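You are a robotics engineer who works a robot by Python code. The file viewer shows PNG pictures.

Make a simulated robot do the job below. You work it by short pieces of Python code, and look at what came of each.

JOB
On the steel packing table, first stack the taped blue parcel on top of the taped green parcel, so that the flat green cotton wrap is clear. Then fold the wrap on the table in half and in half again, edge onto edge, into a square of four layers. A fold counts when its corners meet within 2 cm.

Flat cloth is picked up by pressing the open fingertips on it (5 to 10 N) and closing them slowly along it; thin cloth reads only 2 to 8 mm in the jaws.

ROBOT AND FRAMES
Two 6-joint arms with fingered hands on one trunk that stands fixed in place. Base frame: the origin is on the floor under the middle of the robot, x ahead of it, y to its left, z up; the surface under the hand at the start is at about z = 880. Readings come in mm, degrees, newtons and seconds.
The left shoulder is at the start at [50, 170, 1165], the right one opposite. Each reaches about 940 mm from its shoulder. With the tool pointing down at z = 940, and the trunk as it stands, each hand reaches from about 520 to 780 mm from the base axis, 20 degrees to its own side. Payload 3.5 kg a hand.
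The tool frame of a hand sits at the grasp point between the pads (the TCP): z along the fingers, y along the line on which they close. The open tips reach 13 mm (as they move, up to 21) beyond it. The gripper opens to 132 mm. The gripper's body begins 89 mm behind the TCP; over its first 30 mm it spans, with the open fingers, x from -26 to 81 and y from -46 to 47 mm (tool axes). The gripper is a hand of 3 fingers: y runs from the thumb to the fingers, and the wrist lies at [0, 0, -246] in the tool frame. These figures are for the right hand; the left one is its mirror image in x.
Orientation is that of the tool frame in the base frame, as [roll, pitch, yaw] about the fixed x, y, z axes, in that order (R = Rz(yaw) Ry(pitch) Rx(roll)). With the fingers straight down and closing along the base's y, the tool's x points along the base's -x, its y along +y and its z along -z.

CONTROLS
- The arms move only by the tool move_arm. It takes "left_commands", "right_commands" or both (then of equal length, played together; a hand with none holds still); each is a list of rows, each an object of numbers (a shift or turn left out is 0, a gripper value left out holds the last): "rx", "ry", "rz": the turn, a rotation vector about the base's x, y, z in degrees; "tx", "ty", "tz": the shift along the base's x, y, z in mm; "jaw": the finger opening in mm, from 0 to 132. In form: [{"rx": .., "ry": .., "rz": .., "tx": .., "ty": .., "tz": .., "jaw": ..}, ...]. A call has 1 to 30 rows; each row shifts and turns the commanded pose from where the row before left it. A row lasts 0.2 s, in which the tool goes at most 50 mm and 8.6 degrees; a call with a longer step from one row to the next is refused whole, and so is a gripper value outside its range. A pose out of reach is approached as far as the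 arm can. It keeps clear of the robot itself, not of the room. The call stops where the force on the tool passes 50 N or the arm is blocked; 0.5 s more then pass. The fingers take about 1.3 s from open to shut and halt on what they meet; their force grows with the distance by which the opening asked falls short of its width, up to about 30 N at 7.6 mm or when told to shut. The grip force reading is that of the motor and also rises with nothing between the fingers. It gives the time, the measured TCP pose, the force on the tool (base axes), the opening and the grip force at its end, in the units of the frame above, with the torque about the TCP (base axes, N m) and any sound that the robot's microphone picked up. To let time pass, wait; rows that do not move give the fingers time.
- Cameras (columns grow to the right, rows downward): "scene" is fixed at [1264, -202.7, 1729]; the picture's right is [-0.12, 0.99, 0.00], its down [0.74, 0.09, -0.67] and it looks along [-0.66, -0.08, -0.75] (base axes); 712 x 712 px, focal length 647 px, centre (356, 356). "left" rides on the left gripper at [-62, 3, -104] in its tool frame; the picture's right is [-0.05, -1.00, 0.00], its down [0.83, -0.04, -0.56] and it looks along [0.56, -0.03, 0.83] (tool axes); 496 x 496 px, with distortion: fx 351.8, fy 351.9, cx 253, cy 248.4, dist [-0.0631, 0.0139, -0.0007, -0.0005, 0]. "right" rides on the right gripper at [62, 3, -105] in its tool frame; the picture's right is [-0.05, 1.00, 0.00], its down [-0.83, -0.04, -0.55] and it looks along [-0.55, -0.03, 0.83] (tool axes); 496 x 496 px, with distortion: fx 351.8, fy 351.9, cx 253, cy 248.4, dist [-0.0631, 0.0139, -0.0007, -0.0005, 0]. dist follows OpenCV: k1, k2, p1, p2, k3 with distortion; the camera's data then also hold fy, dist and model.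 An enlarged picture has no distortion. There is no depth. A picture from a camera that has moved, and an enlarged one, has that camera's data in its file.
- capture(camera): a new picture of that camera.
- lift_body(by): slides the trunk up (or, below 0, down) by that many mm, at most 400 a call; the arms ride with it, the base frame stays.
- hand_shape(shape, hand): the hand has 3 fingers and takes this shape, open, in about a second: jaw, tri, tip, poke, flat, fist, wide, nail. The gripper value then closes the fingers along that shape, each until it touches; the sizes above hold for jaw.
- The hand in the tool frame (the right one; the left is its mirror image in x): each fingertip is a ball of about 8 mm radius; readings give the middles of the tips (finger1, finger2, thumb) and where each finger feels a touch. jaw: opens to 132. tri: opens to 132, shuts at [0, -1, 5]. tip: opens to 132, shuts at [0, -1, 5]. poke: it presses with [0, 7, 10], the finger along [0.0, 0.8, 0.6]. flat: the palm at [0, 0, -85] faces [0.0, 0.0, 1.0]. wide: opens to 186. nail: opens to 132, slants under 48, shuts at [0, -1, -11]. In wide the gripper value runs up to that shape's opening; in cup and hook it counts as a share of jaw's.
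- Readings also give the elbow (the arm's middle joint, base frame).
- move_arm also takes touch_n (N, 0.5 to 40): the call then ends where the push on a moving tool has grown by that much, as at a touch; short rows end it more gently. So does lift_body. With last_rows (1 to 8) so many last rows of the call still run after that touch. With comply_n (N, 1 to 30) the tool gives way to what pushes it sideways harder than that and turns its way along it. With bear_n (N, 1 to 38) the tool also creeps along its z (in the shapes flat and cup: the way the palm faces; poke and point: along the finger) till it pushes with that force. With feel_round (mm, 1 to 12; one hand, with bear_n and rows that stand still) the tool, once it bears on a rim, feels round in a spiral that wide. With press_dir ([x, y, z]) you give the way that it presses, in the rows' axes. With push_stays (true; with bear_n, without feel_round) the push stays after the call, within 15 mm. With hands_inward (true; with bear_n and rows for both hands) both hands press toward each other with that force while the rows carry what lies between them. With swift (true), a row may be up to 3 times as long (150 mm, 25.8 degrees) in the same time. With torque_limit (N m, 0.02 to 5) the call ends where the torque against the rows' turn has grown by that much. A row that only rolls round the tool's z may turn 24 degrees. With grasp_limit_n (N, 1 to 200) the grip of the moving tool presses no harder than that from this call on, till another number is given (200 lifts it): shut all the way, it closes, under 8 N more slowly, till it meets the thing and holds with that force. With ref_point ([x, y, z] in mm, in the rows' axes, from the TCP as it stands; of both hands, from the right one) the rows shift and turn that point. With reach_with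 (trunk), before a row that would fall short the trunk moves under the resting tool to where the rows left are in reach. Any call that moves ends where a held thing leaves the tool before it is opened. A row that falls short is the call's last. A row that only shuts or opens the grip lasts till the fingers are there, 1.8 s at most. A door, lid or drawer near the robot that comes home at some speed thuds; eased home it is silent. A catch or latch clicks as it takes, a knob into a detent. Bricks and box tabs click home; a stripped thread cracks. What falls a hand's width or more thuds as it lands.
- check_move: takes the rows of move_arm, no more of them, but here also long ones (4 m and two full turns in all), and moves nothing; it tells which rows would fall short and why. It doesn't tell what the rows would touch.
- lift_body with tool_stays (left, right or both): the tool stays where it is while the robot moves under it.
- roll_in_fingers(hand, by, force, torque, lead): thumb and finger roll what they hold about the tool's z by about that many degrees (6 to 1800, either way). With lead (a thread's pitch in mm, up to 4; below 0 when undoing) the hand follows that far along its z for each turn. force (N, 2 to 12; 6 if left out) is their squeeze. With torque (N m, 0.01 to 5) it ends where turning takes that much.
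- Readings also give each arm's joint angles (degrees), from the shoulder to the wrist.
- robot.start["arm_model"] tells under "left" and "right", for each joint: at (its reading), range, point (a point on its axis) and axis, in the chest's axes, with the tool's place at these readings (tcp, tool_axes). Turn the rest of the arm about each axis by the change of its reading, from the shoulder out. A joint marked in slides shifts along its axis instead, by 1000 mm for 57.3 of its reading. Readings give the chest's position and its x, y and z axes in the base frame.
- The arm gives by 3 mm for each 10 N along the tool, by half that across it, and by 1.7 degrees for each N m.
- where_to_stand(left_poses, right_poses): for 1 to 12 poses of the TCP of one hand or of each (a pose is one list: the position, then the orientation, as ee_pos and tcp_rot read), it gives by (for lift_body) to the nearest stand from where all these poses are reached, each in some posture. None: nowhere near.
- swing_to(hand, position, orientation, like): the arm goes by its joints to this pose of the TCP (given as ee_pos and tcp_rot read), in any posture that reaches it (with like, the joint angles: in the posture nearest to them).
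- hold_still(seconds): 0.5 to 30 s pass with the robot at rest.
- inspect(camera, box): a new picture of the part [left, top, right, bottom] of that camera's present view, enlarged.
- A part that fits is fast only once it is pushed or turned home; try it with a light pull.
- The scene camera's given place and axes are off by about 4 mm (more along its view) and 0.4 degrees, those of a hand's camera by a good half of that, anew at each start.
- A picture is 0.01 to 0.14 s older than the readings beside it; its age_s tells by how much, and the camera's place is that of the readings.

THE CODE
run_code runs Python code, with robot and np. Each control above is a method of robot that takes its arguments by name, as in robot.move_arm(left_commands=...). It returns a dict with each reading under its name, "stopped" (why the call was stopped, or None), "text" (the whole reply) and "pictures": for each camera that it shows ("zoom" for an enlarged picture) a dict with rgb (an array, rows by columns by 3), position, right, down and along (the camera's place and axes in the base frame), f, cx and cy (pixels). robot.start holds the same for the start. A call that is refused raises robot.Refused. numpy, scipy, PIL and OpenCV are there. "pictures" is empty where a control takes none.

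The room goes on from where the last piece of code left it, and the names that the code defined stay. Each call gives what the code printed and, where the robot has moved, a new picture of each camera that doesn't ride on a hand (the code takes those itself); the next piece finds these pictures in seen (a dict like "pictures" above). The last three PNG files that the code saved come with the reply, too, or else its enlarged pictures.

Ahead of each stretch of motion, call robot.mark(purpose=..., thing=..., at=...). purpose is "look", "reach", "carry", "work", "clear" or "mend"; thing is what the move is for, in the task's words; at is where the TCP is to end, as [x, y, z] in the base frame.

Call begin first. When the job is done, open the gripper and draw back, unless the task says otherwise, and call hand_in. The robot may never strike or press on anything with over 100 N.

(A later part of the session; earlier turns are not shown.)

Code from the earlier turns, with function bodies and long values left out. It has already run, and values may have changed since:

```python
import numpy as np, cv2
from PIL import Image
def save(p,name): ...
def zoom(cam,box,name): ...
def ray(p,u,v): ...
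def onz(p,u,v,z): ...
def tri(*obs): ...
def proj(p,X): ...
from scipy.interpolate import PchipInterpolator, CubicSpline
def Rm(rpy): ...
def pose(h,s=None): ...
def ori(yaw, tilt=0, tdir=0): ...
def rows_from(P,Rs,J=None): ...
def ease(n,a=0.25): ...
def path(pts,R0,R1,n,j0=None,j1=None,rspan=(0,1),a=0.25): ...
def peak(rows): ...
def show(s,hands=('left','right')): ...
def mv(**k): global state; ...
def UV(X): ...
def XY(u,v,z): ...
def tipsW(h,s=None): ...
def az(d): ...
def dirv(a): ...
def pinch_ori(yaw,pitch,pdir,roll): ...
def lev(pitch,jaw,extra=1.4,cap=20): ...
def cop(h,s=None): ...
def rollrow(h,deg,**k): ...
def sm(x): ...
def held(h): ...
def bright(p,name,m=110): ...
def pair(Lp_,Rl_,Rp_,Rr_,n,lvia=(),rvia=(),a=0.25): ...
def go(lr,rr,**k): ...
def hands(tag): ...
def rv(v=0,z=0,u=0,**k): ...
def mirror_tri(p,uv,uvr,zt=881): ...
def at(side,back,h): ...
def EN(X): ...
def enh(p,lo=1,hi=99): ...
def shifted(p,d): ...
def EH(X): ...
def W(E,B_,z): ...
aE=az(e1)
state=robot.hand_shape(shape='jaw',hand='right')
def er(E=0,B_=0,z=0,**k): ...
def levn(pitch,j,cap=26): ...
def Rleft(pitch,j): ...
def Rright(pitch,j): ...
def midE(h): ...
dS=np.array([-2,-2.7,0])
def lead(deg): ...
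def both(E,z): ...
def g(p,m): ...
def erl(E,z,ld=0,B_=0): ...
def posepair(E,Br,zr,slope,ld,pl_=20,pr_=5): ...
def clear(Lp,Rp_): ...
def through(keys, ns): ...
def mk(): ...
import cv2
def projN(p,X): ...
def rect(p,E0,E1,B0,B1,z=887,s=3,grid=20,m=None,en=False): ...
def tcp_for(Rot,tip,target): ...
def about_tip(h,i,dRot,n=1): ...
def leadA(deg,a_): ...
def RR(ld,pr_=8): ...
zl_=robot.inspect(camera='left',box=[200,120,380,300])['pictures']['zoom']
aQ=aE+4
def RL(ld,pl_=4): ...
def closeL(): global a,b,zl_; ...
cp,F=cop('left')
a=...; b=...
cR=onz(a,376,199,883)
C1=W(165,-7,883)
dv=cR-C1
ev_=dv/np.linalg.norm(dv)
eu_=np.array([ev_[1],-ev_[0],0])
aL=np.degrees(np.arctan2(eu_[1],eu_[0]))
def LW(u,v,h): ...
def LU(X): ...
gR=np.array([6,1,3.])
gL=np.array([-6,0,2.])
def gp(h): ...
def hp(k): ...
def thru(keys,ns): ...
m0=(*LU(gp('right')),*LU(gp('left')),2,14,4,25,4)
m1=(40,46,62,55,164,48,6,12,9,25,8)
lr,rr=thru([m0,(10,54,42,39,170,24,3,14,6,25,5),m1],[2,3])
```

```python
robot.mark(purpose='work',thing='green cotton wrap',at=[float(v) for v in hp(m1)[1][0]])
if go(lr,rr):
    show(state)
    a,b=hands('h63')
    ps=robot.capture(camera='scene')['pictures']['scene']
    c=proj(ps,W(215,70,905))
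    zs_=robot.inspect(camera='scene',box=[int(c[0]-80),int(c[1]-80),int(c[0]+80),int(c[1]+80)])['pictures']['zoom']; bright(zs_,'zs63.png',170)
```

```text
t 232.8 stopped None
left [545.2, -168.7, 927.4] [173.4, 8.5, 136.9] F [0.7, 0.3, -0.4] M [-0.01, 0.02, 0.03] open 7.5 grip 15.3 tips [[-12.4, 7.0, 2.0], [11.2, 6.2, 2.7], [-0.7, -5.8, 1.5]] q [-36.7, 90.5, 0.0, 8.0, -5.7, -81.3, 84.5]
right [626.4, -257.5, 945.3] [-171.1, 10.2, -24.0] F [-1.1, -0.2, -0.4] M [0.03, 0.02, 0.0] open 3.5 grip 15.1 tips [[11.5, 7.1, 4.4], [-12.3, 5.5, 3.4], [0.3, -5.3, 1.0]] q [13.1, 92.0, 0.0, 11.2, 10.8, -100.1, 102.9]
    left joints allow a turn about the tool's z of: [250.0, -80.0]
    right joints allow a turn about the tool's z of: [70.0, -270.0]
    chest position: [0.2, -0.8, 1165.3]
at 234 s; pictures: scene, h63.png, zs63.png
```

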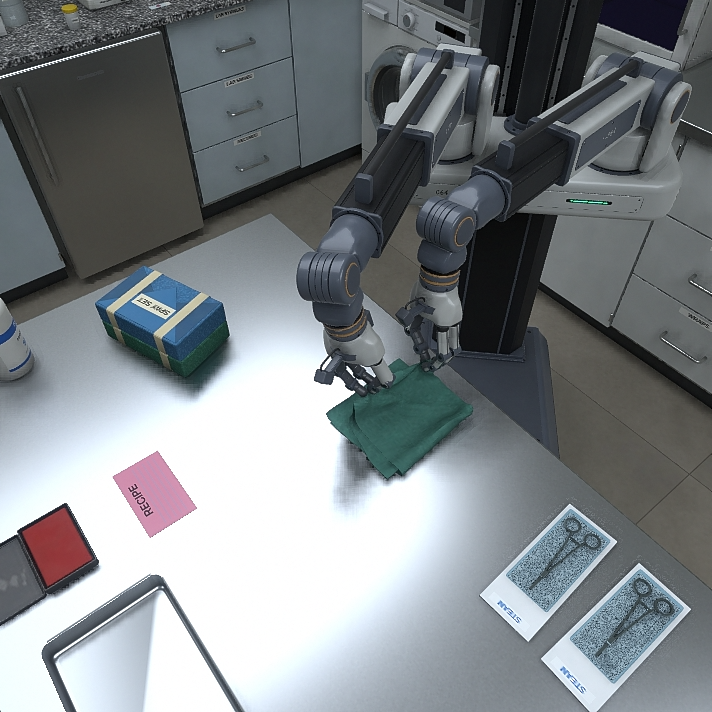

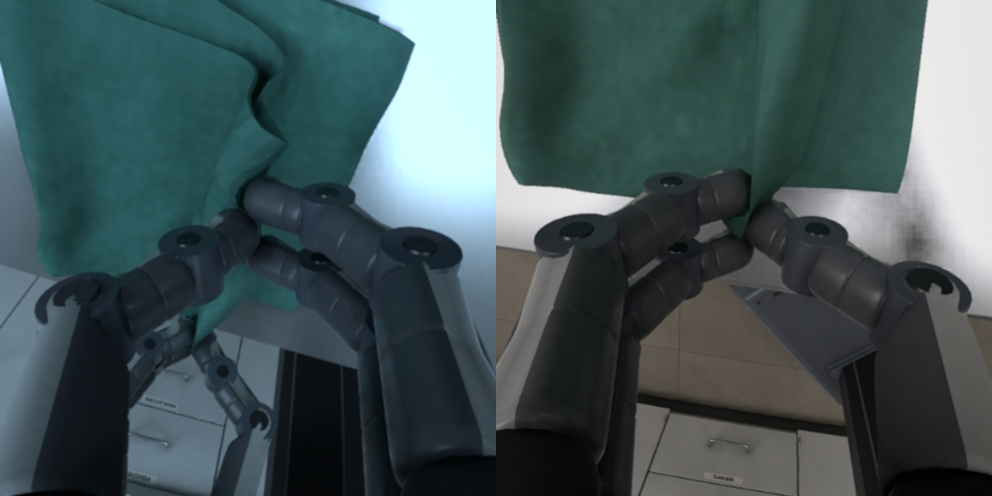

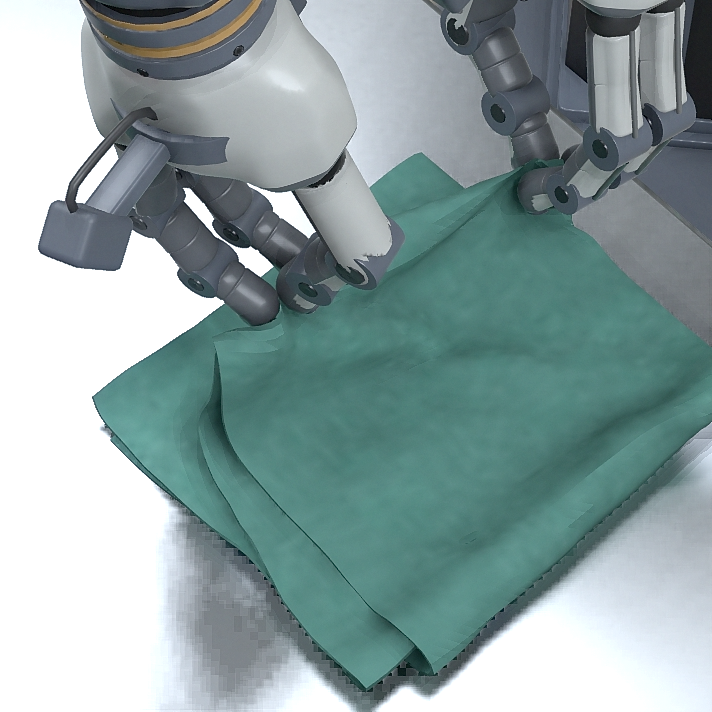

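```python
zr_=robot.inspect(camera='right',box=[190,30,350,230])['pictures']['zoom']; bright(zr_,'zr63.png',100)
c2=proj(ps,LW(40,25,45))
z2=robot.inspect(camera='scene',box=[int(c2[0]-25),int(c2[1]-25),int(c2[0]+25),int(c2[1]+25)])['pictures']['zoom']; bright(z2,'zs63b.png',150)
S=shifted(zs_,dS)
for nm,s_,r_ in [('R',(93,397),(414,43)),('N',(111,441),(378,17))]:
    X,res=tri((S,*s_),(b,*r_)); print(nm,LU(X).round(1),res)
print('cR',LU(onz(a,404,193,883)).round(1),LU(onz(S,420,153,885)).round(1))
print('fold',LU(onz(S,368,688,886)).round(1),LU(onz(S,436,672,888)).round(1),LU(onz(a,22,183,888)).round(1))
```

```text
R [-2.2 -5.2  8.6] [0.5, 0.5]
N [11.4 -8.9 -1.5] [0.9, 0.9]
cR [ -5.5 166.7   2.5] [ -2.1 168.5   4.5]
fold [149.7 -21.    5.5] [162.3  -1.2   7.5] [174.6 164.2   7.5]
at 234 s; pictures: zr63.png, zs63b.png
```

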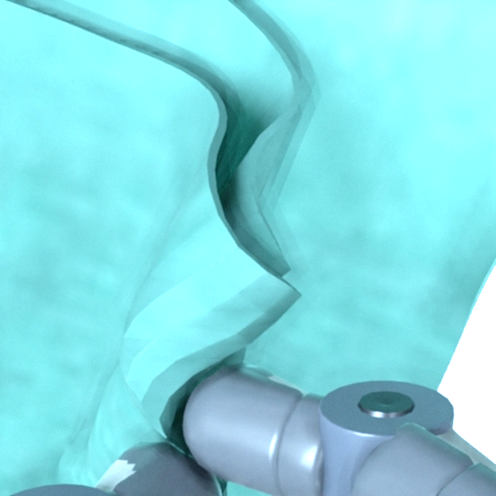

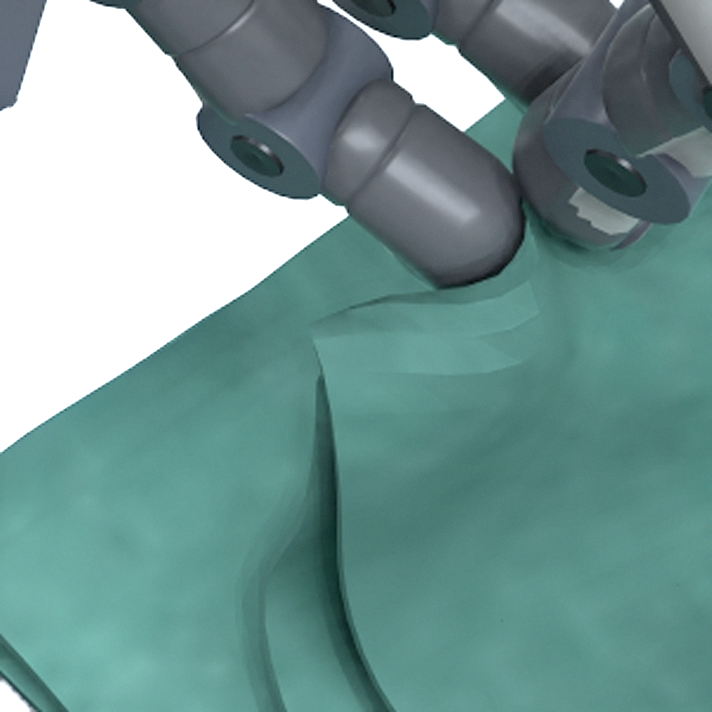

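```python
m2=(186,23,160,176,146,157,17,8,14,22,10)
lr,rr=thru([m1,(100,34,117,105,155,95,10,11,11,24,9),(156,25,167,153,148,145,15,9,13,23,10),m2],[3,3,3])
robot.mark(purpose='work',thing='green cotton wrap',at=[float(v) for v in hp(m2)[1][0]])
if go(lr,rr):
    show(state)
    a,b=hands('h64')
    ps=robot.capture(camera='scene')['pictures']['scene']
    c=proj(ps,LW(130,70,60))
    zs_=robot.inspect(camera='scene',box=[int(c[0]-100),int(c[1]-100),int(c[0]+100),int(c[1]+100)])['pictures']['zoom']; bright(zs_,'zs64.png',170)
```

```text
clearance 107 span [120, 121, 122, 123, 124, 125, 125, 124, 124, 123]
t 236.5 stopped None
left [633.7, -89.2, 1036.9] [162.2, 12.8, 135.4] F [1.6, -0.5, -0.4] M [-0.02, 0.01, 0.04] open 7.4 grip 14.9 tips [[-12.4, 7.0, 2.0], [12.3, 6.4, 3.2], [-0.7, -5.8, 1.5]] q [-29.3, 100.3, 0.0, 8.8, -14.0, -83.4, 76.4]
right [734.5, -158.4, 1044.0] [-161.8, 4.4, -25.9] F [-1.5, -0.5, 0.6] M [0.0, -0.01, 0.0] open 3.7 grip 15.0 tips [[11.5, 7.1, 4.4], [-12.3, 5.5, 3.4], [0.3, -5.3, 1.0]] q [5.5, 99.7, 0.0, 14.9, 18.7, -97.0, 113.8]
    left joints allow a turn about the tool's z of: [240.0, -90.0]
    right joints allow a turn about the tool's z of: [50.0, -280.0]
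    chest position: [0.3, -0.6, 1165.3]
at 238 s; pictures: scene, h64.png, zs64.png
```

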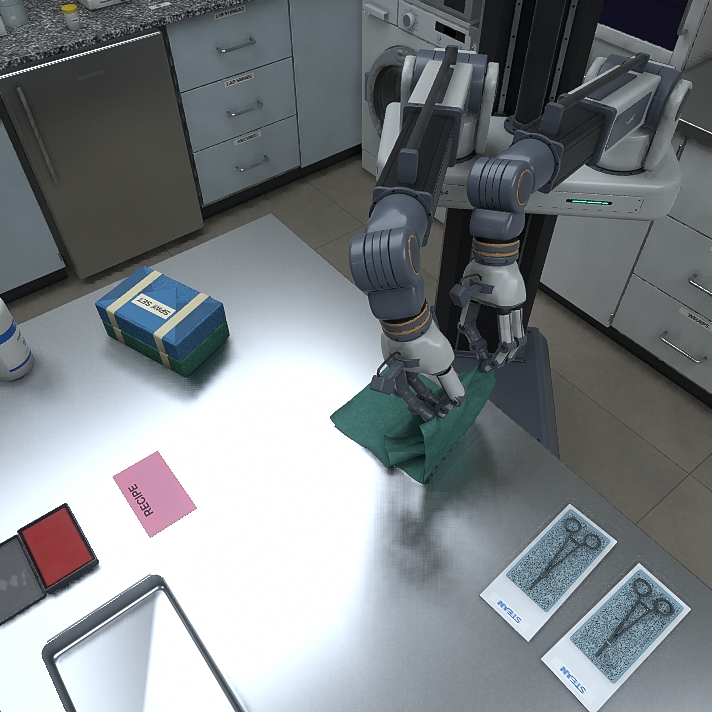

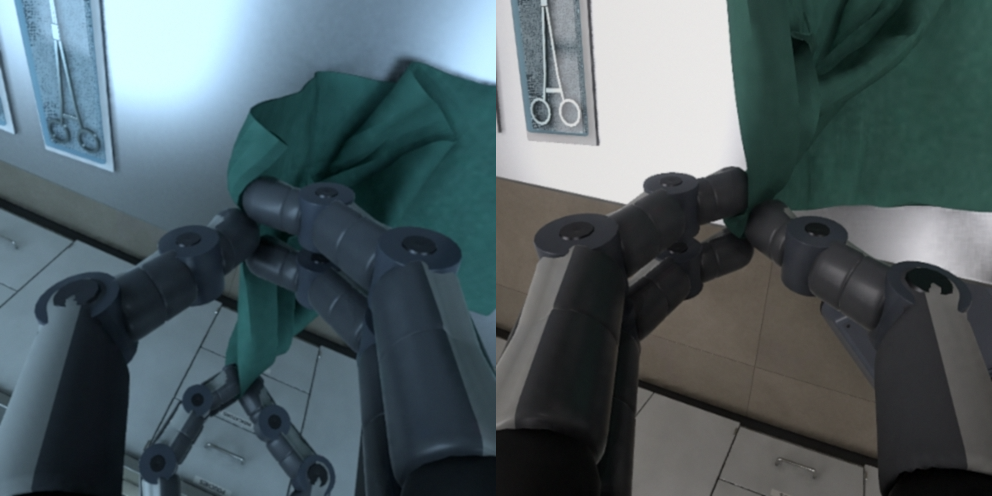

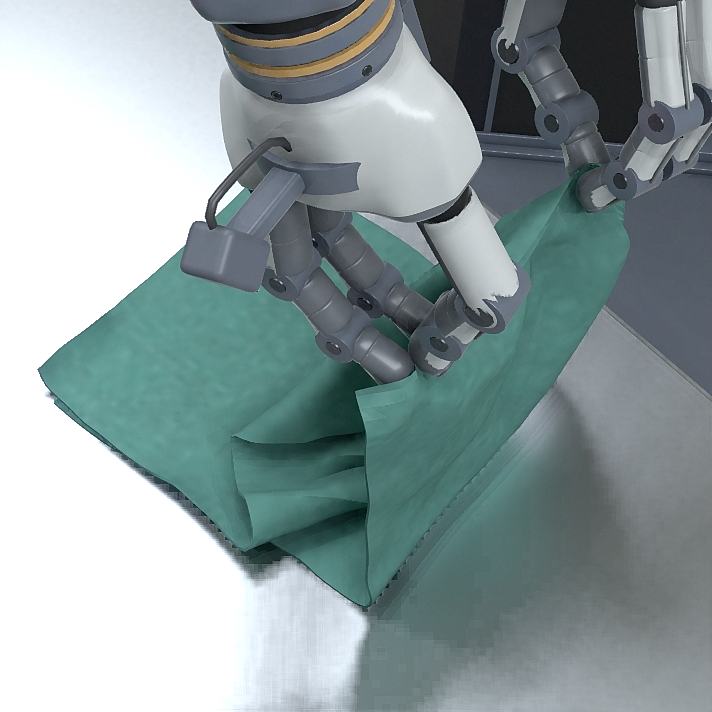

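```python
zr_=robot.inspect(camera='right',box=[220,30,496,306])['pictures']['zoom']; bright(zr_,'zr64.png',90)
c2=proj(ps,LW(150,20,25))
z2=robot.inspect(camera='scene',box=[int(c2[0]-40),int(c2[1]-45),int(c2[0]+40),int(c2[1]+35)])['pictures']['zoom']; bright(z2,'zs64b.png',140)
zl_=robot.inspect(camera='left',box=[220,0,496,276])['pictures']['zoom']; bright(zl_,'zl64.png',110)
S=shifted(zs_,dS)
for nm,s_,r_ in [('Fcorner?',(232,437),(458,150)),('innerfold',(251,550),(412,64)),('outerfold',(367,606),(316,73))]:
    X,res=tri((S,*s_),(b,*r_)); print(nm,LU(X).round(1),res)
print('R',LU(onz(S,38,370,888)).round(1),'N',LU(onz(S,54,403,882)).round(1))
```

```text
Fcorner? [ 76.4  51.2 -31.3] [1.0, 1.0]
innerfold [137.5  -3.7   3. ] [0.3, 0.3]
outerfold [192.7  11.5   7.3] [2.9, 2.9]
R [ 6.5 -5.8  7.5] N [ 21.6 -10.3   1.5]
at 242 s; pictures: zr64.png, zs64b.png, zl64.png
```

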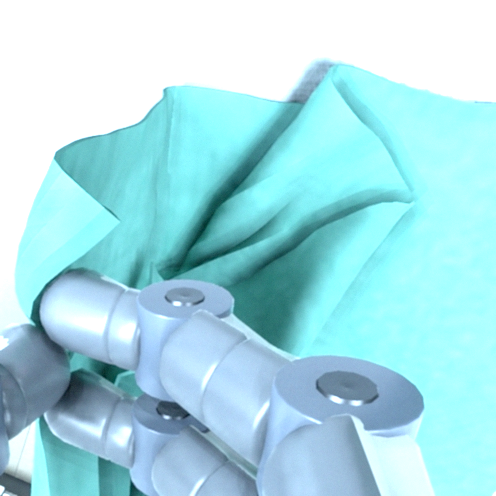

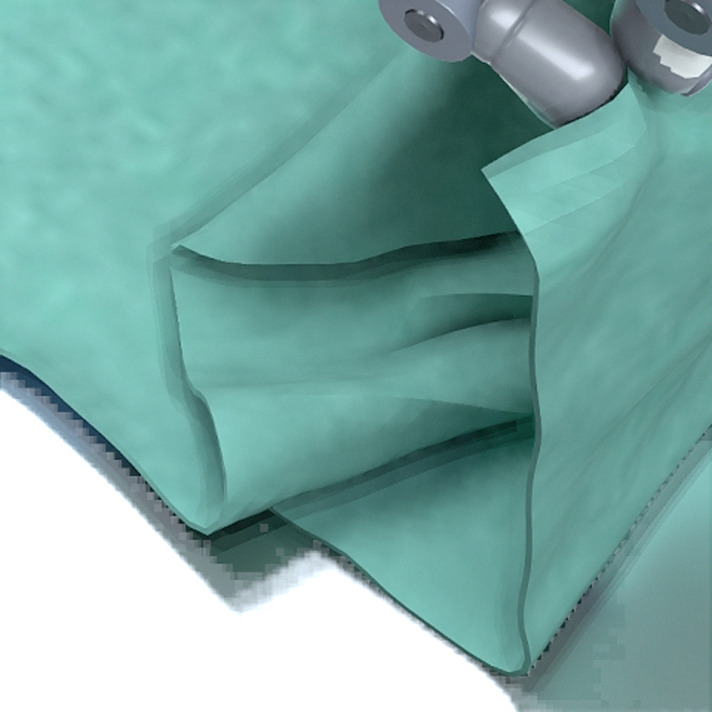

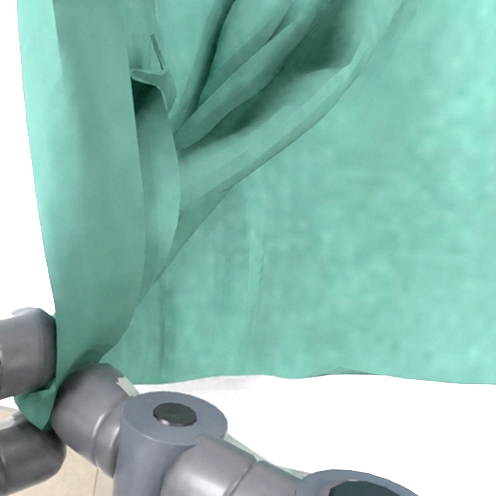

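```python
S2=shifted(z2,dS)
X,res=tri((S2,178,246),(zr_,413,200),(zl_,415,3)); print('turn',LU(X).round(1),res)
zl2=robot.inspect(camera='left',box=[260,0,380,120])['pictures']['zoom']; bright(zl2,'zl64b.png',90)
zr2=robot.inspect(camera='right',box=[260,130,380,290])['pictures']['zoom']; bright(zr2,'zr64b.png',70)
for nm,p_ in (('l',zl_),('r',zr_),('s',S2)): print(nm,LU(np.array(p_['position'])).round())
for uv in [(135,75),(172,85),(178,148),(152,35)]:
    print(uv,[(h,LU(onz(zl_,*uv,880.5+h))[:2].round(),proj(zr2,onz(zl_,*uv,880.5+h)).round()) for h in (5,25,45,65)])
```

```text
turn [92.1 37.3 -4.9] [3.3, 1.6, 4.3]
l [142. 116. 269.]
r [166. -47. 258.]
s [ 478. -412.  848.]
(135, 75) [(5, array([191.,  59.]), array([201.,  23.])), (25, array([188.,  63.]), array([195.,  78.])), (45, array([184.,  68.]), array([188., 138.])), (65, array([180.,  72.]), array([181., 205.]))]
(172, 85) [(5, array([177.,  63.]), array([255.,  54.])), (25, array([174.,  67.]), array([247., 107.])), (45, array([172.,  71.]), array([239., 166.])), (65, array([169.,  75.]), array([230., 232.]))]
(178, 148) [(5, array([173.,  85.]), array([248., 138.])), (25, array([170.,  87.]), array([241., 186.])), (45, array([168.,  90.]), array([233., 240.])), (65, array([166.,  92.]), array([225., 300.]))]
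(152, 35) [(5, array([186.,  46.]), array([237., -23.])), (25, array([182.,  52.]), array([230.,  35.])), (45, array([179.,  57.]), array([222.,  99.])), (65, array([176.,  62.]), array([213., 169.]))]
at 246 s; pictures: zl64b.png, zr64b.png
```

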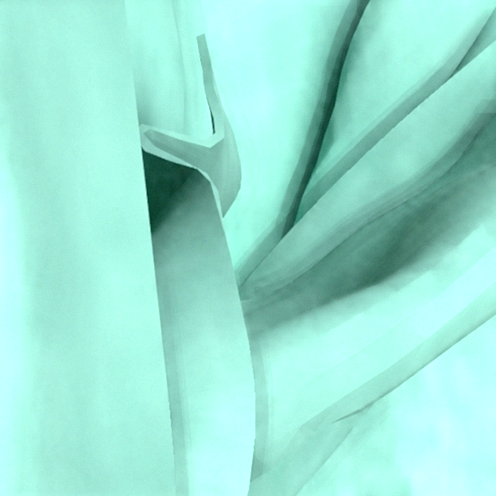

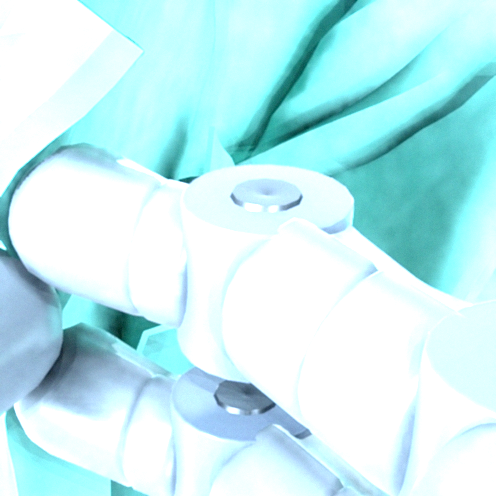

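```python
X,res=tri((zl2,202,35),(zr2,215,130)); print('Ftip',LU(X).round(1),res)
m3=(195,56,106,176,146,157,20,28,14,13,10)
lr,rr=thru([m2,(198,33,134,176,146,157,19,18,14,17,10),m3],[3,3])
robot.mark(purpose='mend',thing='green cotton wrap',at=[float(v) for v in hp(m3)[1][0]])
c=robot.check_move(right_commands=rr); print(c['text'][:300])
if 'every row is in reach' in c['text']:
    mv(right_commands=rr); show(state,('right',))
    a,b=hands('h65')
    ps=robot.capture(camera='scene')['pictures']['scene']
    c=proj(ps,LW(165,60,50))
    zs_=robot.inspect(camera='scene',box=[int(c[0]-65),int(c[1]-65),int(c[0]+65),int(c[1]+65)])['pictures']['zoom']; bright(zs_,'zs65.png',150)
    zl_=robot.inspect(camera='left',box=[180,0,420,240])['pictures']['zoom']; bright(zl_,'zl65.png',110)
```

```text
Ftip [177.1  57.3  57.9] [1.0, 1.0]
clearance 116 span [123, 122, 120, 117, 114, 110, 105]
right hand would fall short: row 3, 4, 6 (row 3: joint 3 at its end (1 is at the shoulder); short by 9.0 mm and 4.0 degrees; no clear posture reaches the last pose from here; it does with the tool turned by [5.0, -24.0, -17.0] degrees about the base axes; with reach_with the robot looks for a place
at 246 s; pictures: scene
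```

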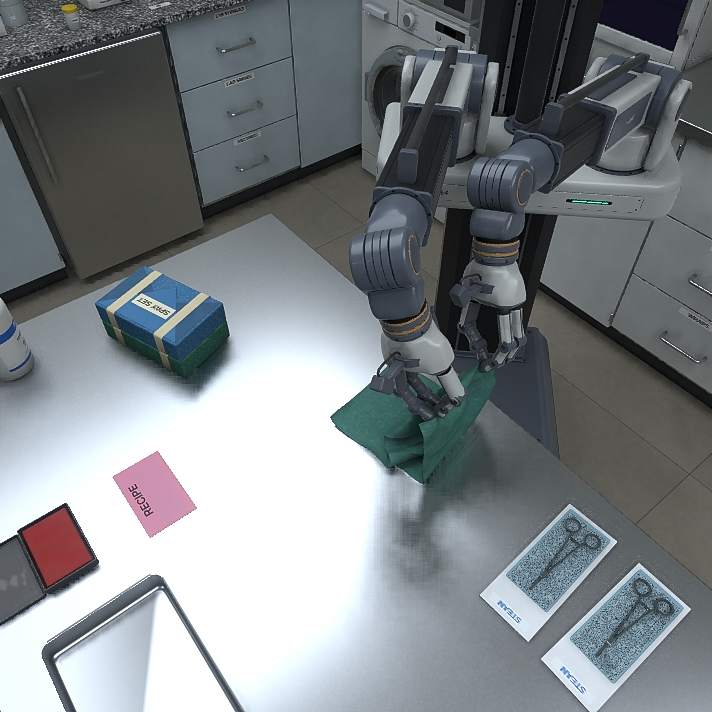

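```python
m3=(194,56,106,176,146,157,22,20,14,13,10)
def rpose(u,v,h,ld,pr_,yr):
    Rr=leadA(ld,aL)*leadA(pr_,aL+90)*ori(aE-90+yr); return LW(u,v,h)-Rr.apply(gR),Rr
def rthru(keys,ns,jaws=None):
    K=np.array(keys,float); tk=np.r_[0,np.cumsum(ns)]; f=PchipInterpolator(tk,K)
    P=[rpose(*f(t)) for t in range(1,tk[-1]+1)]; r0=pose('right')
    print('clearance',min(clear(pose('left'),p) for p in P),'reach',max(round(float(np.linalg.norm(p[0]+p[1].apply([0,0,-246])-[50,-170,1165]))) for p in P))
    return rows_from([r0[0]]+[p[0] for p in P],[r0[1]]+[p[1] for p in P],None if jaws is None else [None]+list(jaws))
q2=(186,23,160,17,8,22); q3=(194,56,106,22,20,13)
rr=rthru([q2,(196,34,134,21,13,17),q3],[3,3])
c=robot.check_move(right_commands=rr); print(c['text'][:200])
if 'every row is in reach' in c['text']:
    robot.mark(purpose='mend',thing='green cotton wrap',at=[float(v) for v in rpose(*q3)[0]])
    mv(right_commands=rr); show(state,('right',))
    a,b=hands('h65')
    ps=robot.capture(camera='scene')['pictures']['scene']
    c=proj(ps,LW(165,60,50))
    zs_=robot.inspect(camera='scene',box=[int(c[0]-65),int(c[1]-65),int(c[0]+65),int(c[1]+65)])['pictures']['zoom']; bright(zs_,'zs65.png',150)
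    zl_=robot.inspect(camera='left',box=[180,0,420,240])['pictures']['zoom']; bright(zl_,'zl65.png',110)
```

```text
clearance 117 reach 683
every row is in reach
right fingertips at the last pose, as now bent (base frame): [[722.0, -141.0, 982.0], [703.0, -128.0, 990.0], [719.0, -127.0, 992.0]]
t 251.4 stopped None
right [717.0, -131.7, 991.3] [-156.0, 18.1, -29.6] F [1.0, -0.3, -0.1] M [-0.04, 0.0, 0.02] open 0.4 grip 15.1 tips [[11.5, 7.1, 4.4], [-12.2, -0.4, 1.6], [0.1, -3.9, 1.3]] q [7.0, 93.5, 0.0, 15.0, 29.4, -99.0, 119.9]
    right joints allow a turn about the tool's z of: [50.0, -290.0]
    chest position: [0.4, -0.6, 1165.4]
at 254 s; pictures: scene, h65.png, zs65.png, zl65.png
```

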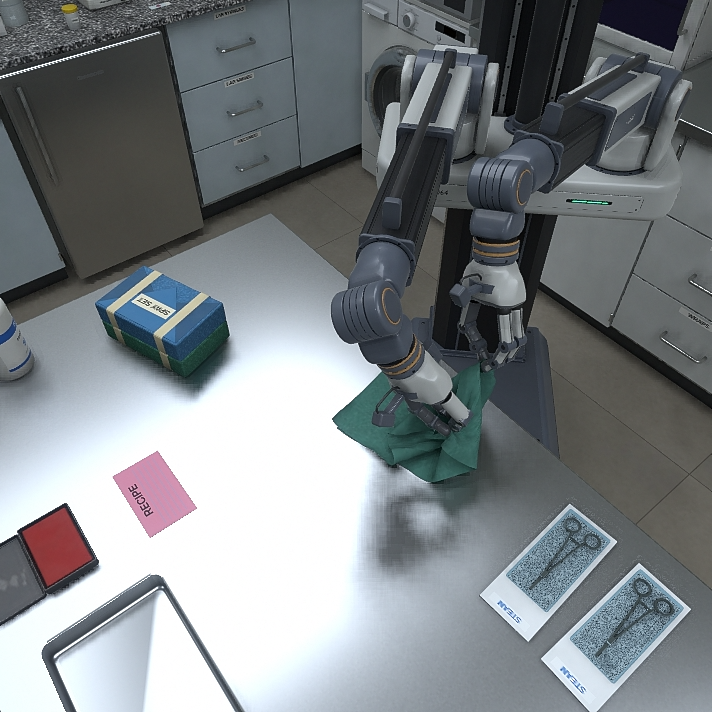

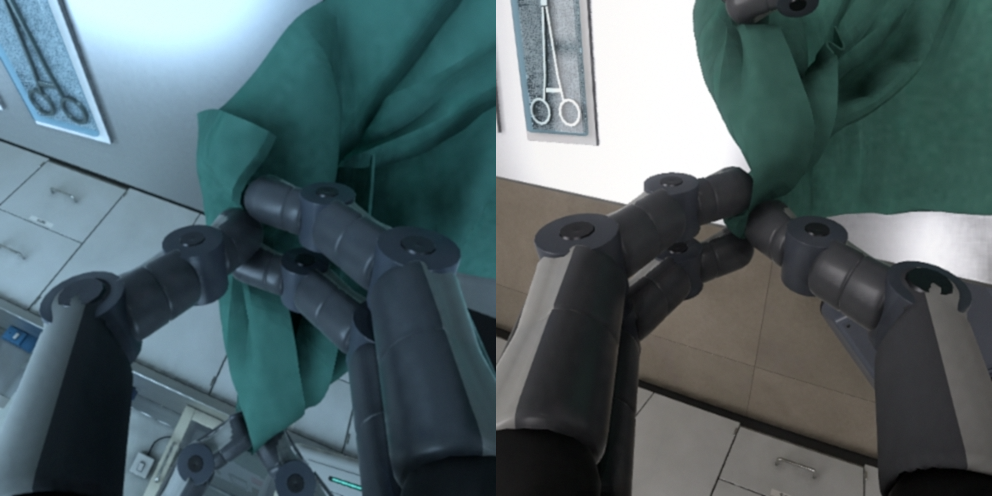

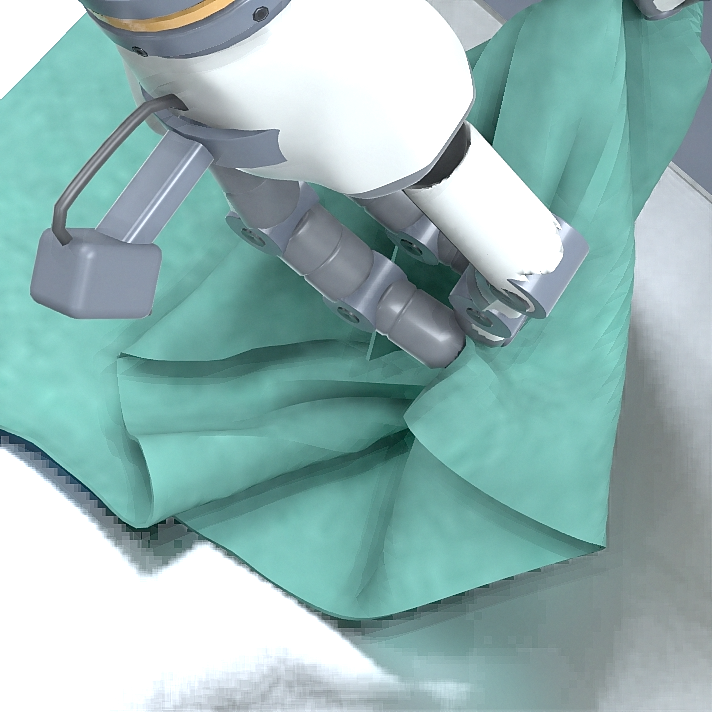

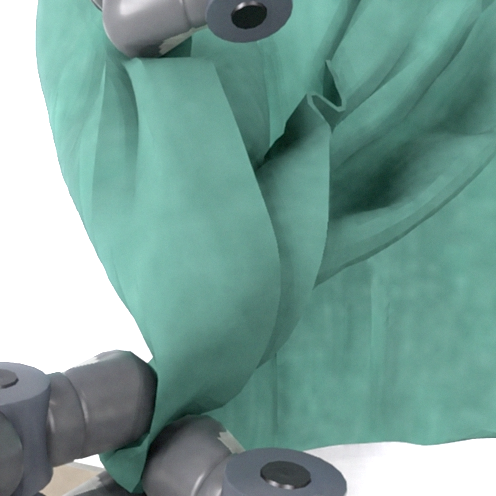

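```python
S=shifted(zs_,dS)
X,res=tri((zl_,329,60),(b,372,153),(S,370,359)); print('Ftip',LU(X).round(1),res)
X,res=tri((b,199,113),(S,405,418)); print('Lridge end',LU(X).round(1),res)
print([LU(t).round(1) for t in tipsW('right')])
zr_=robot.inspect(camera='right',box=[180,90,420,330])['pictures']['zoom']; bright(zr_,'zr65.png',80)
zr2=robot.inspect(camera='right',box=[190,250,430,490])['pictures']['zoom']; bright(zr2,'zr65b.png',80)
zl2=robot.inspect(camera='left',box=[270,10,370,110])['pictures']['zoom']; bright(zl2,'zl65b.png',100)
```

```text
Ftip [161.3  64.6  47.3] [1.9, 1.9, 1.2]
Lridge end [205.9  16.5 113.1] [0.5, 0.5]
[array([191.1,  50. , 100.7]), array([193.4,  71.4, 113.4]), array([198.4,  59.9, 111.1])]
at 258 s; pictures: zr65.png, zr65b.png, zl65b.png
```

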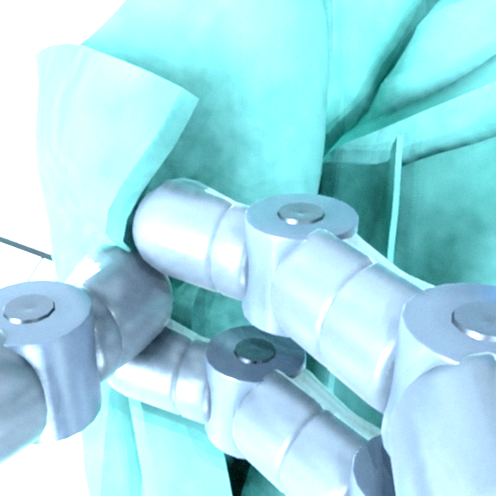

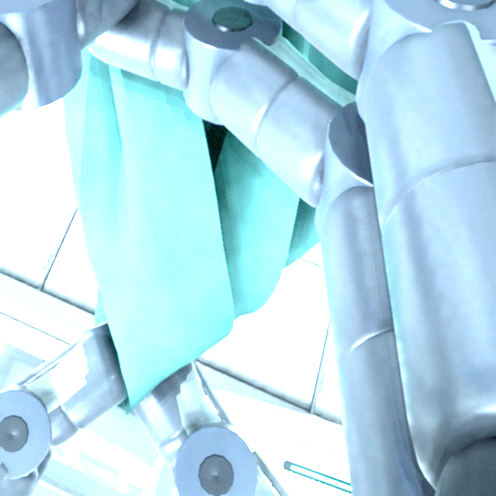

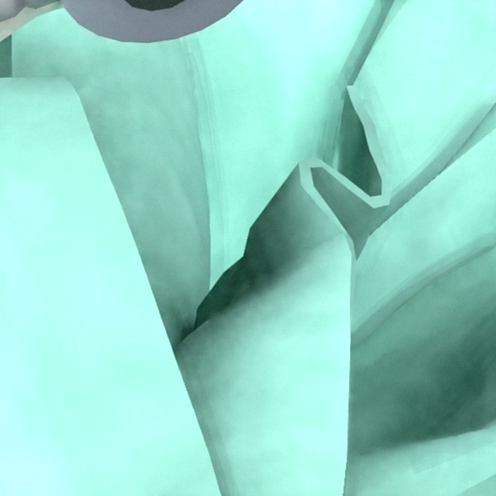

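```python
q4=(176,61,82,17,20,11); q5=(179,58,92,16,20,11)
rr=rthru([q3,q4],[3])+[dict(jaw=8),dict(jaw=16,tz=2)]
d=(LW(*q5[:3])-LW(*q4[:3])-[0,0,2])/2
rr+=[dict(tx=float(d[0]),ty=float(d[1]),tz=float(d[2]),jaw=j_) for j_ in (24,28)]
c=robot.check_move(right_commands=rr); print(c['text'][:100])
if 'every row is in reach' in c['text']:
    robot.mark(purpose='mend',thing='green cotton wrap',at=[float(v) for v in rpose(*q5)[0]])
    mv(right_commands=rr); show(state,('right',))
    print([LU(t).round(1) for t in tipsW('right')])
    a,b=hands('h66')
    ps=robot.capture(camera='scene')['pictures']['scene']
    c=proj(ps,LW(170,60,45))
    zs_=robot.inspect(camera='scene',box=[int(c[0]-55),int(c[1]-55),int(c[0]+55),int(c[1]+55)])['pictures']['zoom']; bright(zs_,'zs66.png',150)
    zl_=robot.inspect(camera='left',box=[180,0,420,240])['pictures']['zoom']; bright(zl_,'zl66.png',110)
```

```text
clearance 143 reach 681
every row is in reach
right fingertips at the last pose, as now bent (base frame): [[709.0, -152.0, 
t 263.7 stopped None
right [703.8, -141.9, 977.6] [-162.4, 19.4, -33.1] F [0.3, 0.1, 0.9] M [0.02, -0.01, 0.02] open 25.8 grip 0.1 tips [[12.8, 21.9, 6.6], [-12.2, 20.8, 5.4], [-0.2, -23.0, 4.4]] q [6.4, 93.0, 0.0, 15.0, 24.8, -101.0, 122.9]
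    right joints allow a turn about the tool's z of: [50.0, -290.0]
    chest position: [0.3, -0.6, 1165.3]
[array([160.1,  53.7,  80.7]), array([158.5,  76.8,  90.4]), array([201.3,  64.9,  99.8])]
at 264 s; pictures: scene, h66.png, zs66.png, zl66.png
```

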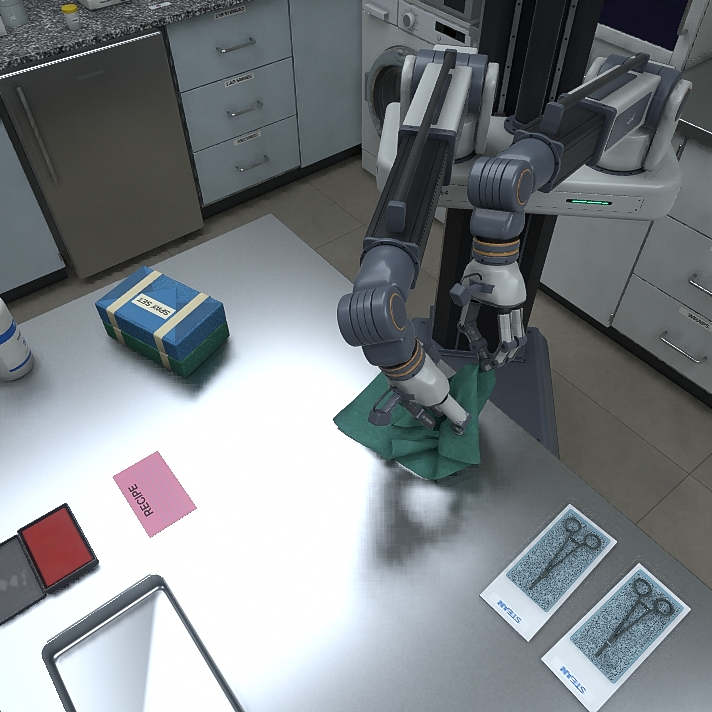

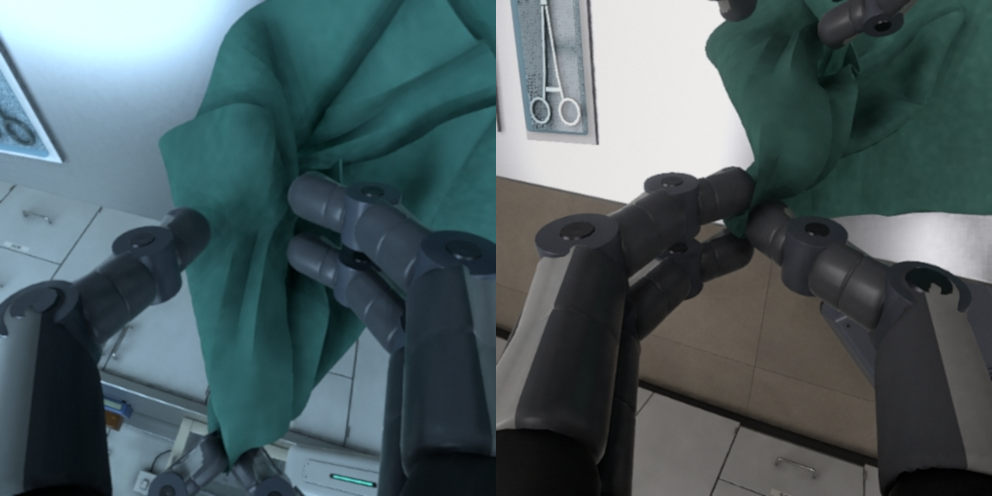

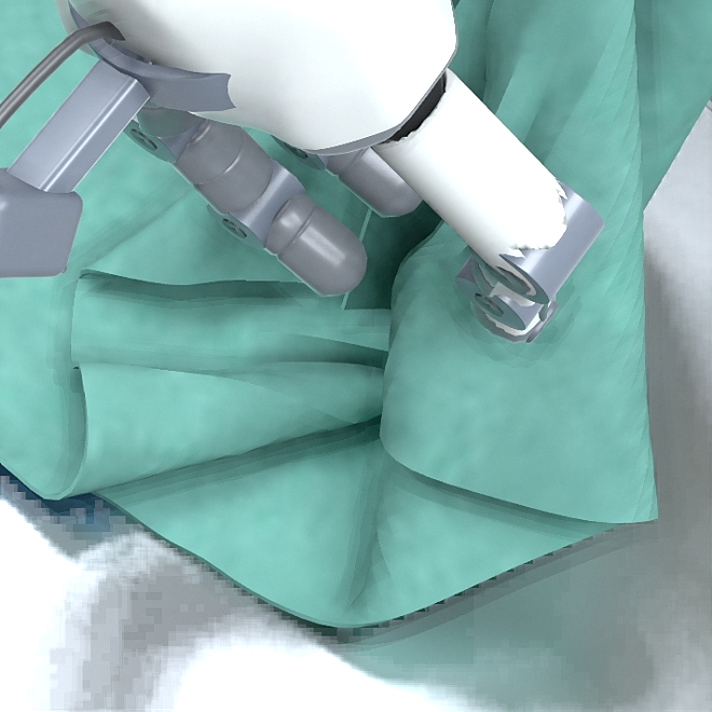

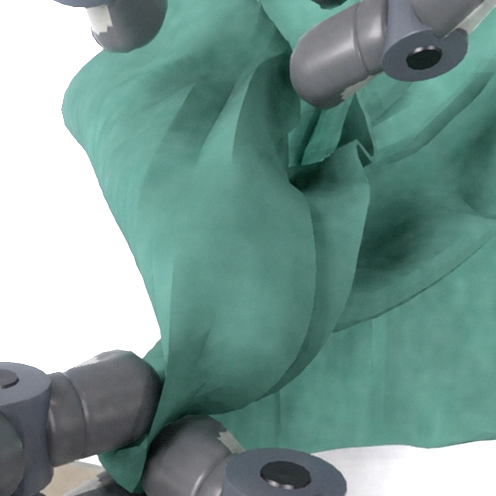

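```python
zr_=robot.inspect(camera='right',box=[170,70,400,300])['pictures']['zoom']; bright(zr_,'zr66.png',85)
zr2=robot.inspect(camera='right',box=[170,240,410,480])['pictures']['zoom']; bright(zr2,'zr66b.png',85)
zl2=robot.inspect(camera='left',box=[255,0,385,130])['pictures']['zoom']; bright(zl2,'zl66b.png',100)
S=shifted(zs_,dS)
X,res=tri((zl_,353,93),(b,341,160),(S,344,308)); print('Ftip',LU(X).round(1),res)
X,res=tri((zl_,63,100),(b,160,138),(S,656,520)); print('L bulge',LU(X).round(1),res)
print([LU(np.array(p_['position'])).round() for p_ in (a,b)])
```

```text
Ftip [152.5  72.1  42.5] [1.0, 1.7, 1.8]
L bulge [239.6  73.2  44.5] [2.9, 0.5, 2.8]
[array([141., 117., 270.]), array([151., -29., 169.])]
at 264 s; pictures: zr66.png, zr66b.png, zl66b.png
```

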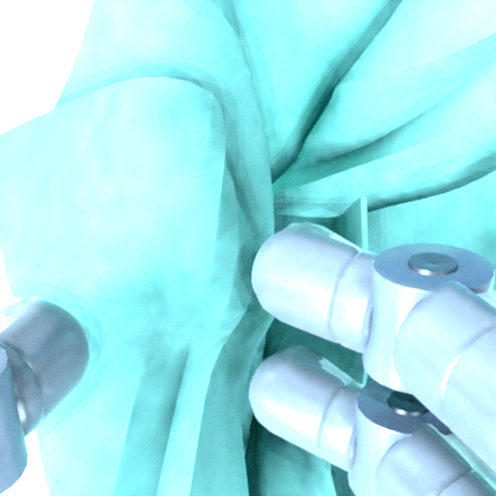

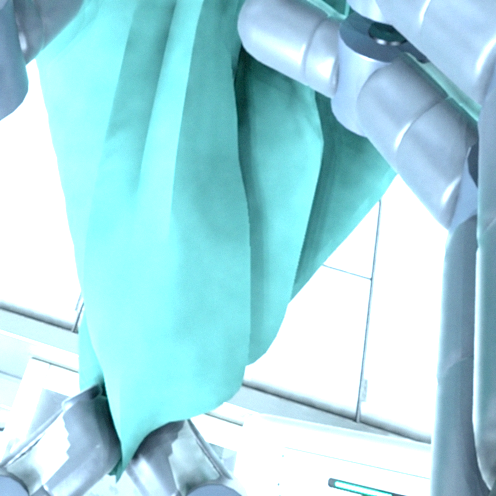

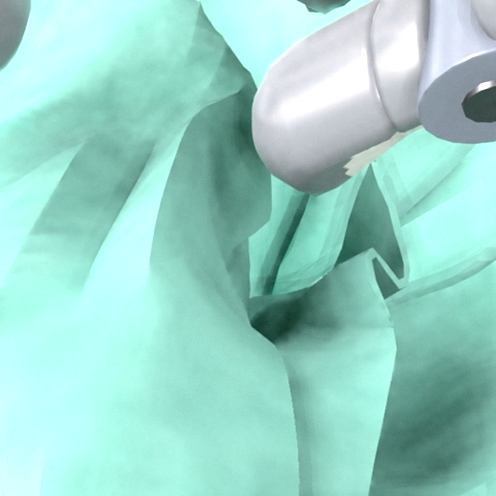

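```python
def curve3d(pA,ptsA,pB,ptsB,h0=0,h1=170):
    cB=np.array(ptsB,float); dense=np.vstack([cB[i]+(cB[i+1]-cB[i])*np.linspace(0,1,30)[:,None] for i in range(len(cB)-1)])
    for uv in ptsA:
        best=min(((np.min(np.linalg.norm(dense-proj(pB,X),axis=1)),tuple(LU(X).round())) for X in (onz(pA,*uv,880.5+h) for h in np.arange(h0,h1,1.0))))
        print(uv,round(best[0],1),[float(x) for x in best[1]])
# right-camera curves in its full picture
def z2f(pts,box): return [(box[0]+u*(box[2]-box[0])/496,box[1]+v*(box[3]-box[1])/496) for u,v in pts]
bx=[170,240,410,480]
print('L from right'); curve3d(zr2,[(243,385),(250,330),(248,230),(238,130),(238,60)],zl_,[(215,410),(262,392),(295,365),(310,320),(316,260),(310,200),(290,180),(288,135),(298,100)])
print('F from right'); curve3d(zr2,[(262,355),(290,298),(310,200),(324,145),(318,100)],zl_,[(262,400),(300,370),(330,332),(355,270),(370,185),(357,143)])
print('L open edge'); curve3d(S,[(600,521),(500,499),(420,472),(385,448),(381,420)],zr_,[(0,130),(60,105),(120,80),(170,76),(210,92),(226,125),(235,170),(262,230)],0,120)
print('L ridge (right ray)'); 
for uv in [(190,345),(230,310),(170,450)]: print([(h,LU(onz(zr_,*uv,880.5+h))[:2].round(),proj(zl2,onz(zr_,*uv,880.5+h)).round()) for h in (45,60,75,90)])
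```

```text
L from right
(243, 385) 6.2 [152.0, 109.0, 148.0]
(250, 330) 3.4 [153.0, 136.0, 133.0]
(248, 230) 0.4 [157.0, 103.0, 123.0]
(238, 130) 0.3 [167.0, 151.0, 79.0]
(238, 60) 2.0 [173.0, 156.0, 53.0]
F from right
(262, 355) 0.9 [150.0, 132.0, 138.0]
(290, 298) 1.0 [146.0, 126.0, 127.0]
(310, 200) 0.7 [146.0, 123.0, 106.0]
(324, 145) 0.4 [145.0, 119.0, 94.0]
(318, 100) 0.9 [148.0, 127.0, 78.0]
L open edge
(600, 521) 0.1 [231.0, 69.0, 39.0]
(500, 499) 0.3 [200.0, 78.0, 3.0]
(420, 472) 16.0 [194.0, 51.0, 38.0]
(385, 448) 17.0 [189.0, 42.0, 52.0]
(381, 420) 0.5 [184.0, 47.0, 52.0]
L ridge (right ray)
[(45, array([192., 130.]), array([ 87., 551.])), (60, array([187., 111.]), array([101., 431.])), (75, array([182.,  92.]), array([120., 282.])), (90, array([177.,  73.]), array([143.,  93.]))]
[(45, array([181., 113.]), array([157., 448.])), (60, array([177.,  96.]), array([171., 326.])), (75, array([174.,  79.]), array([187., 175.])), (90, array([170.,  62.]), array([209., -17.]))]
[(45, array([202., 190.]), array([ 22., 872.])), (60, array([196., 164.]), array([ 37., 754.])), (75, array([190., 137.]), array([ 56., 609.])), (90, array([184., 111.]), array([ 80., 421.]))]
at 264 s; pictures: none, as the robot has not moved
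```

```python
X,res=tri((S,82,271),(b,496,95)); print('turn',LU(X).round(1),res, LU(onz(S,82,271,890)).round(1))
P0=gp('left'); T=onz(S,82,271,890)
im=g(zl_,110).copy(); im2=g(b,85).copy()
for t in np.linspace(0,1,11):
    X=P0+(T-P0)*t; 
    for I,p_ in ((im,zl_),(im2,b)):
        q=proj(p_,X); cv2.circle(I,(int(q[0]),int(q[1])),3,(255,0,0),-1)
    print(LU(X).round(),end=' ')
for X,col in ((LW(136,70,40),(0,0,255)),(LW(136,92,48),(0,0,255)),(LW(193,81,58),(255,0,255)),(LW(152,72,42),(255,255,0))):
    for I,p_ in ((im,zl_),(im2,b)):
        q=proj(p_,X); cv2.circle(I,(int(q[0]),int(q[1])),5,col,1)
Image.fromarray(np.hstack([im,im2])).save('ov66.png')
print()
for nm,l_,r_ in [('zig1',(372,250),None),('zig2',(403,283),None)]:
    print(nm,[(h,LU(onz(zl2,*l_,880.5+h))[:2].round(),proj(zr_,onz(zl2,*l_,880.5+h)).round()) for h in (45,55,65,75)])
print('valley',[(h,LU(onz(zl2,385,300,880.5+h))[:2].round(),proj(zr_,onz(zl2,385,300,880.5+h)).round()) for h in (15,25,35)])
```

```text
turn [109.9  28.7  55.9] [1.6, 1.6] [88.2 52.6  9.5]
[176. 146. 157.] [167. 137. 142.] [158. 127. 127.] [149. 118. 113.] [141. 109.  98.] [132.  99.  83.] [123.  90.  68.] [114.  81.  54.] [106.  71.  39.] [97. 62. 24.] [88. 53. 10.] 
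zig1 [(45, array([149.,  84.]), array([373., 243.])), (55, array([149.,  85.]), array([367., 281.])), (65, array([148.,  87.]), array([362., 321.])), (75, array([148.,  88.]), array([356., 364.]))]
zig2 [(45, array([144.,  89.]), array([393., 263.])), (55, array([144.,  90.]), array([388., 300.])), (65, array([144.,  91.]), array([382., 339.])), (75, array([144.,  92.]), array([376., 380.]))]
valley [(15, array([147.,  88.]), array([394., 171.])), (25, array([147.,  89.]), array([390., 202.])), (35, array([147.,  90.]), array([385., 234.]))]
at 264 s; pictures: ov66.png
```

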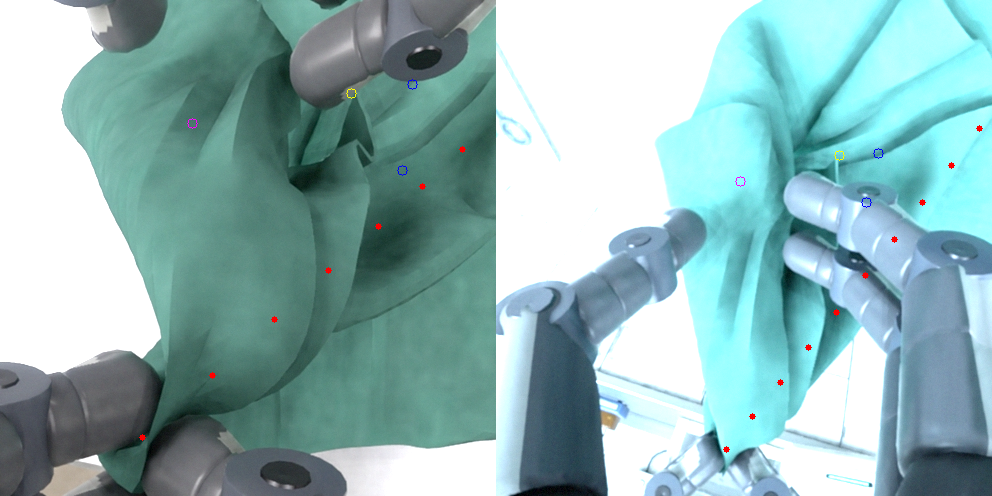

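```python
gR=np.array([-6,1,3.])   # between thumb and second finger
p0,R0=pose('right')
Pg,Rg=rpose(148,72,84,4,20,11)
rr=path([p0,(p0+Pg)/2+[0,0,4],Pg],R0,Rg,4,27,16)
print([LU(Pg+Rg.apply(t)).round(1) for t in ([12,16,5],[-12,16,5.3],[0,-17,4])],clear(pose('left'),(Pg,Rg)))
c=robot.check_move(right_commands=rr); print(c['text'][:60])
if 'every row is in reach' in c['text']:
    robot.mark(purpose='mend',thing='green cotton wrap',at=[float(v) for v in rpose(148,83,45,4,20,11)[0]])
    mv(right_commands=rr); show(state,('right',))
    print([LU(t).round(1) for t in tipsW('right')])
    a,b=hands('h67')
    zr_=robot.inspect(camera='right',box=[160,90,360,290])['pictures']['zoom']; bright(zr_,'zr67.png',85)
    zl_=robot.inspect(camera='left',box=[270,0,420,150])['pictures']['zoom']; bright(zl_,'zl67.png',100)
```

```text
[array([133.4,  55.9,  75. ]), array([133.1,  78.5,  82.9]), array([166.1,  66.6,  82.2])] 133
every row is in reach
right fingertips at the last pose, as 
t 265.1 stopped None
right [683.5, -164.0, 964.8] [-175.9, 19.7, -37.8] F [-0.9, -0.2, -0.4] M [0.01, -0.03, -0.01] open 15.4 grip 0.0 tips [[11.9, 13.9, 4.1], [-12.1, 13.5, 3.8], [0.3, -12.9, 1.3]] q [4.8, 92.7, 0.0, 15.5, 14.8, -106.7, 126.3]
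    right joints allow a turn about the tool's z of: [40.0, -290.0]
    chest position: [0.4, -0.6, 1165.4]
[array([134.7,  55.6,  75.5]), array([134.7,  78.1,  83.9]), array([161.1,  65.4,  83.8])]
at 265 s; pictures: scene, h67.png, zr67.png, zl67.png
```

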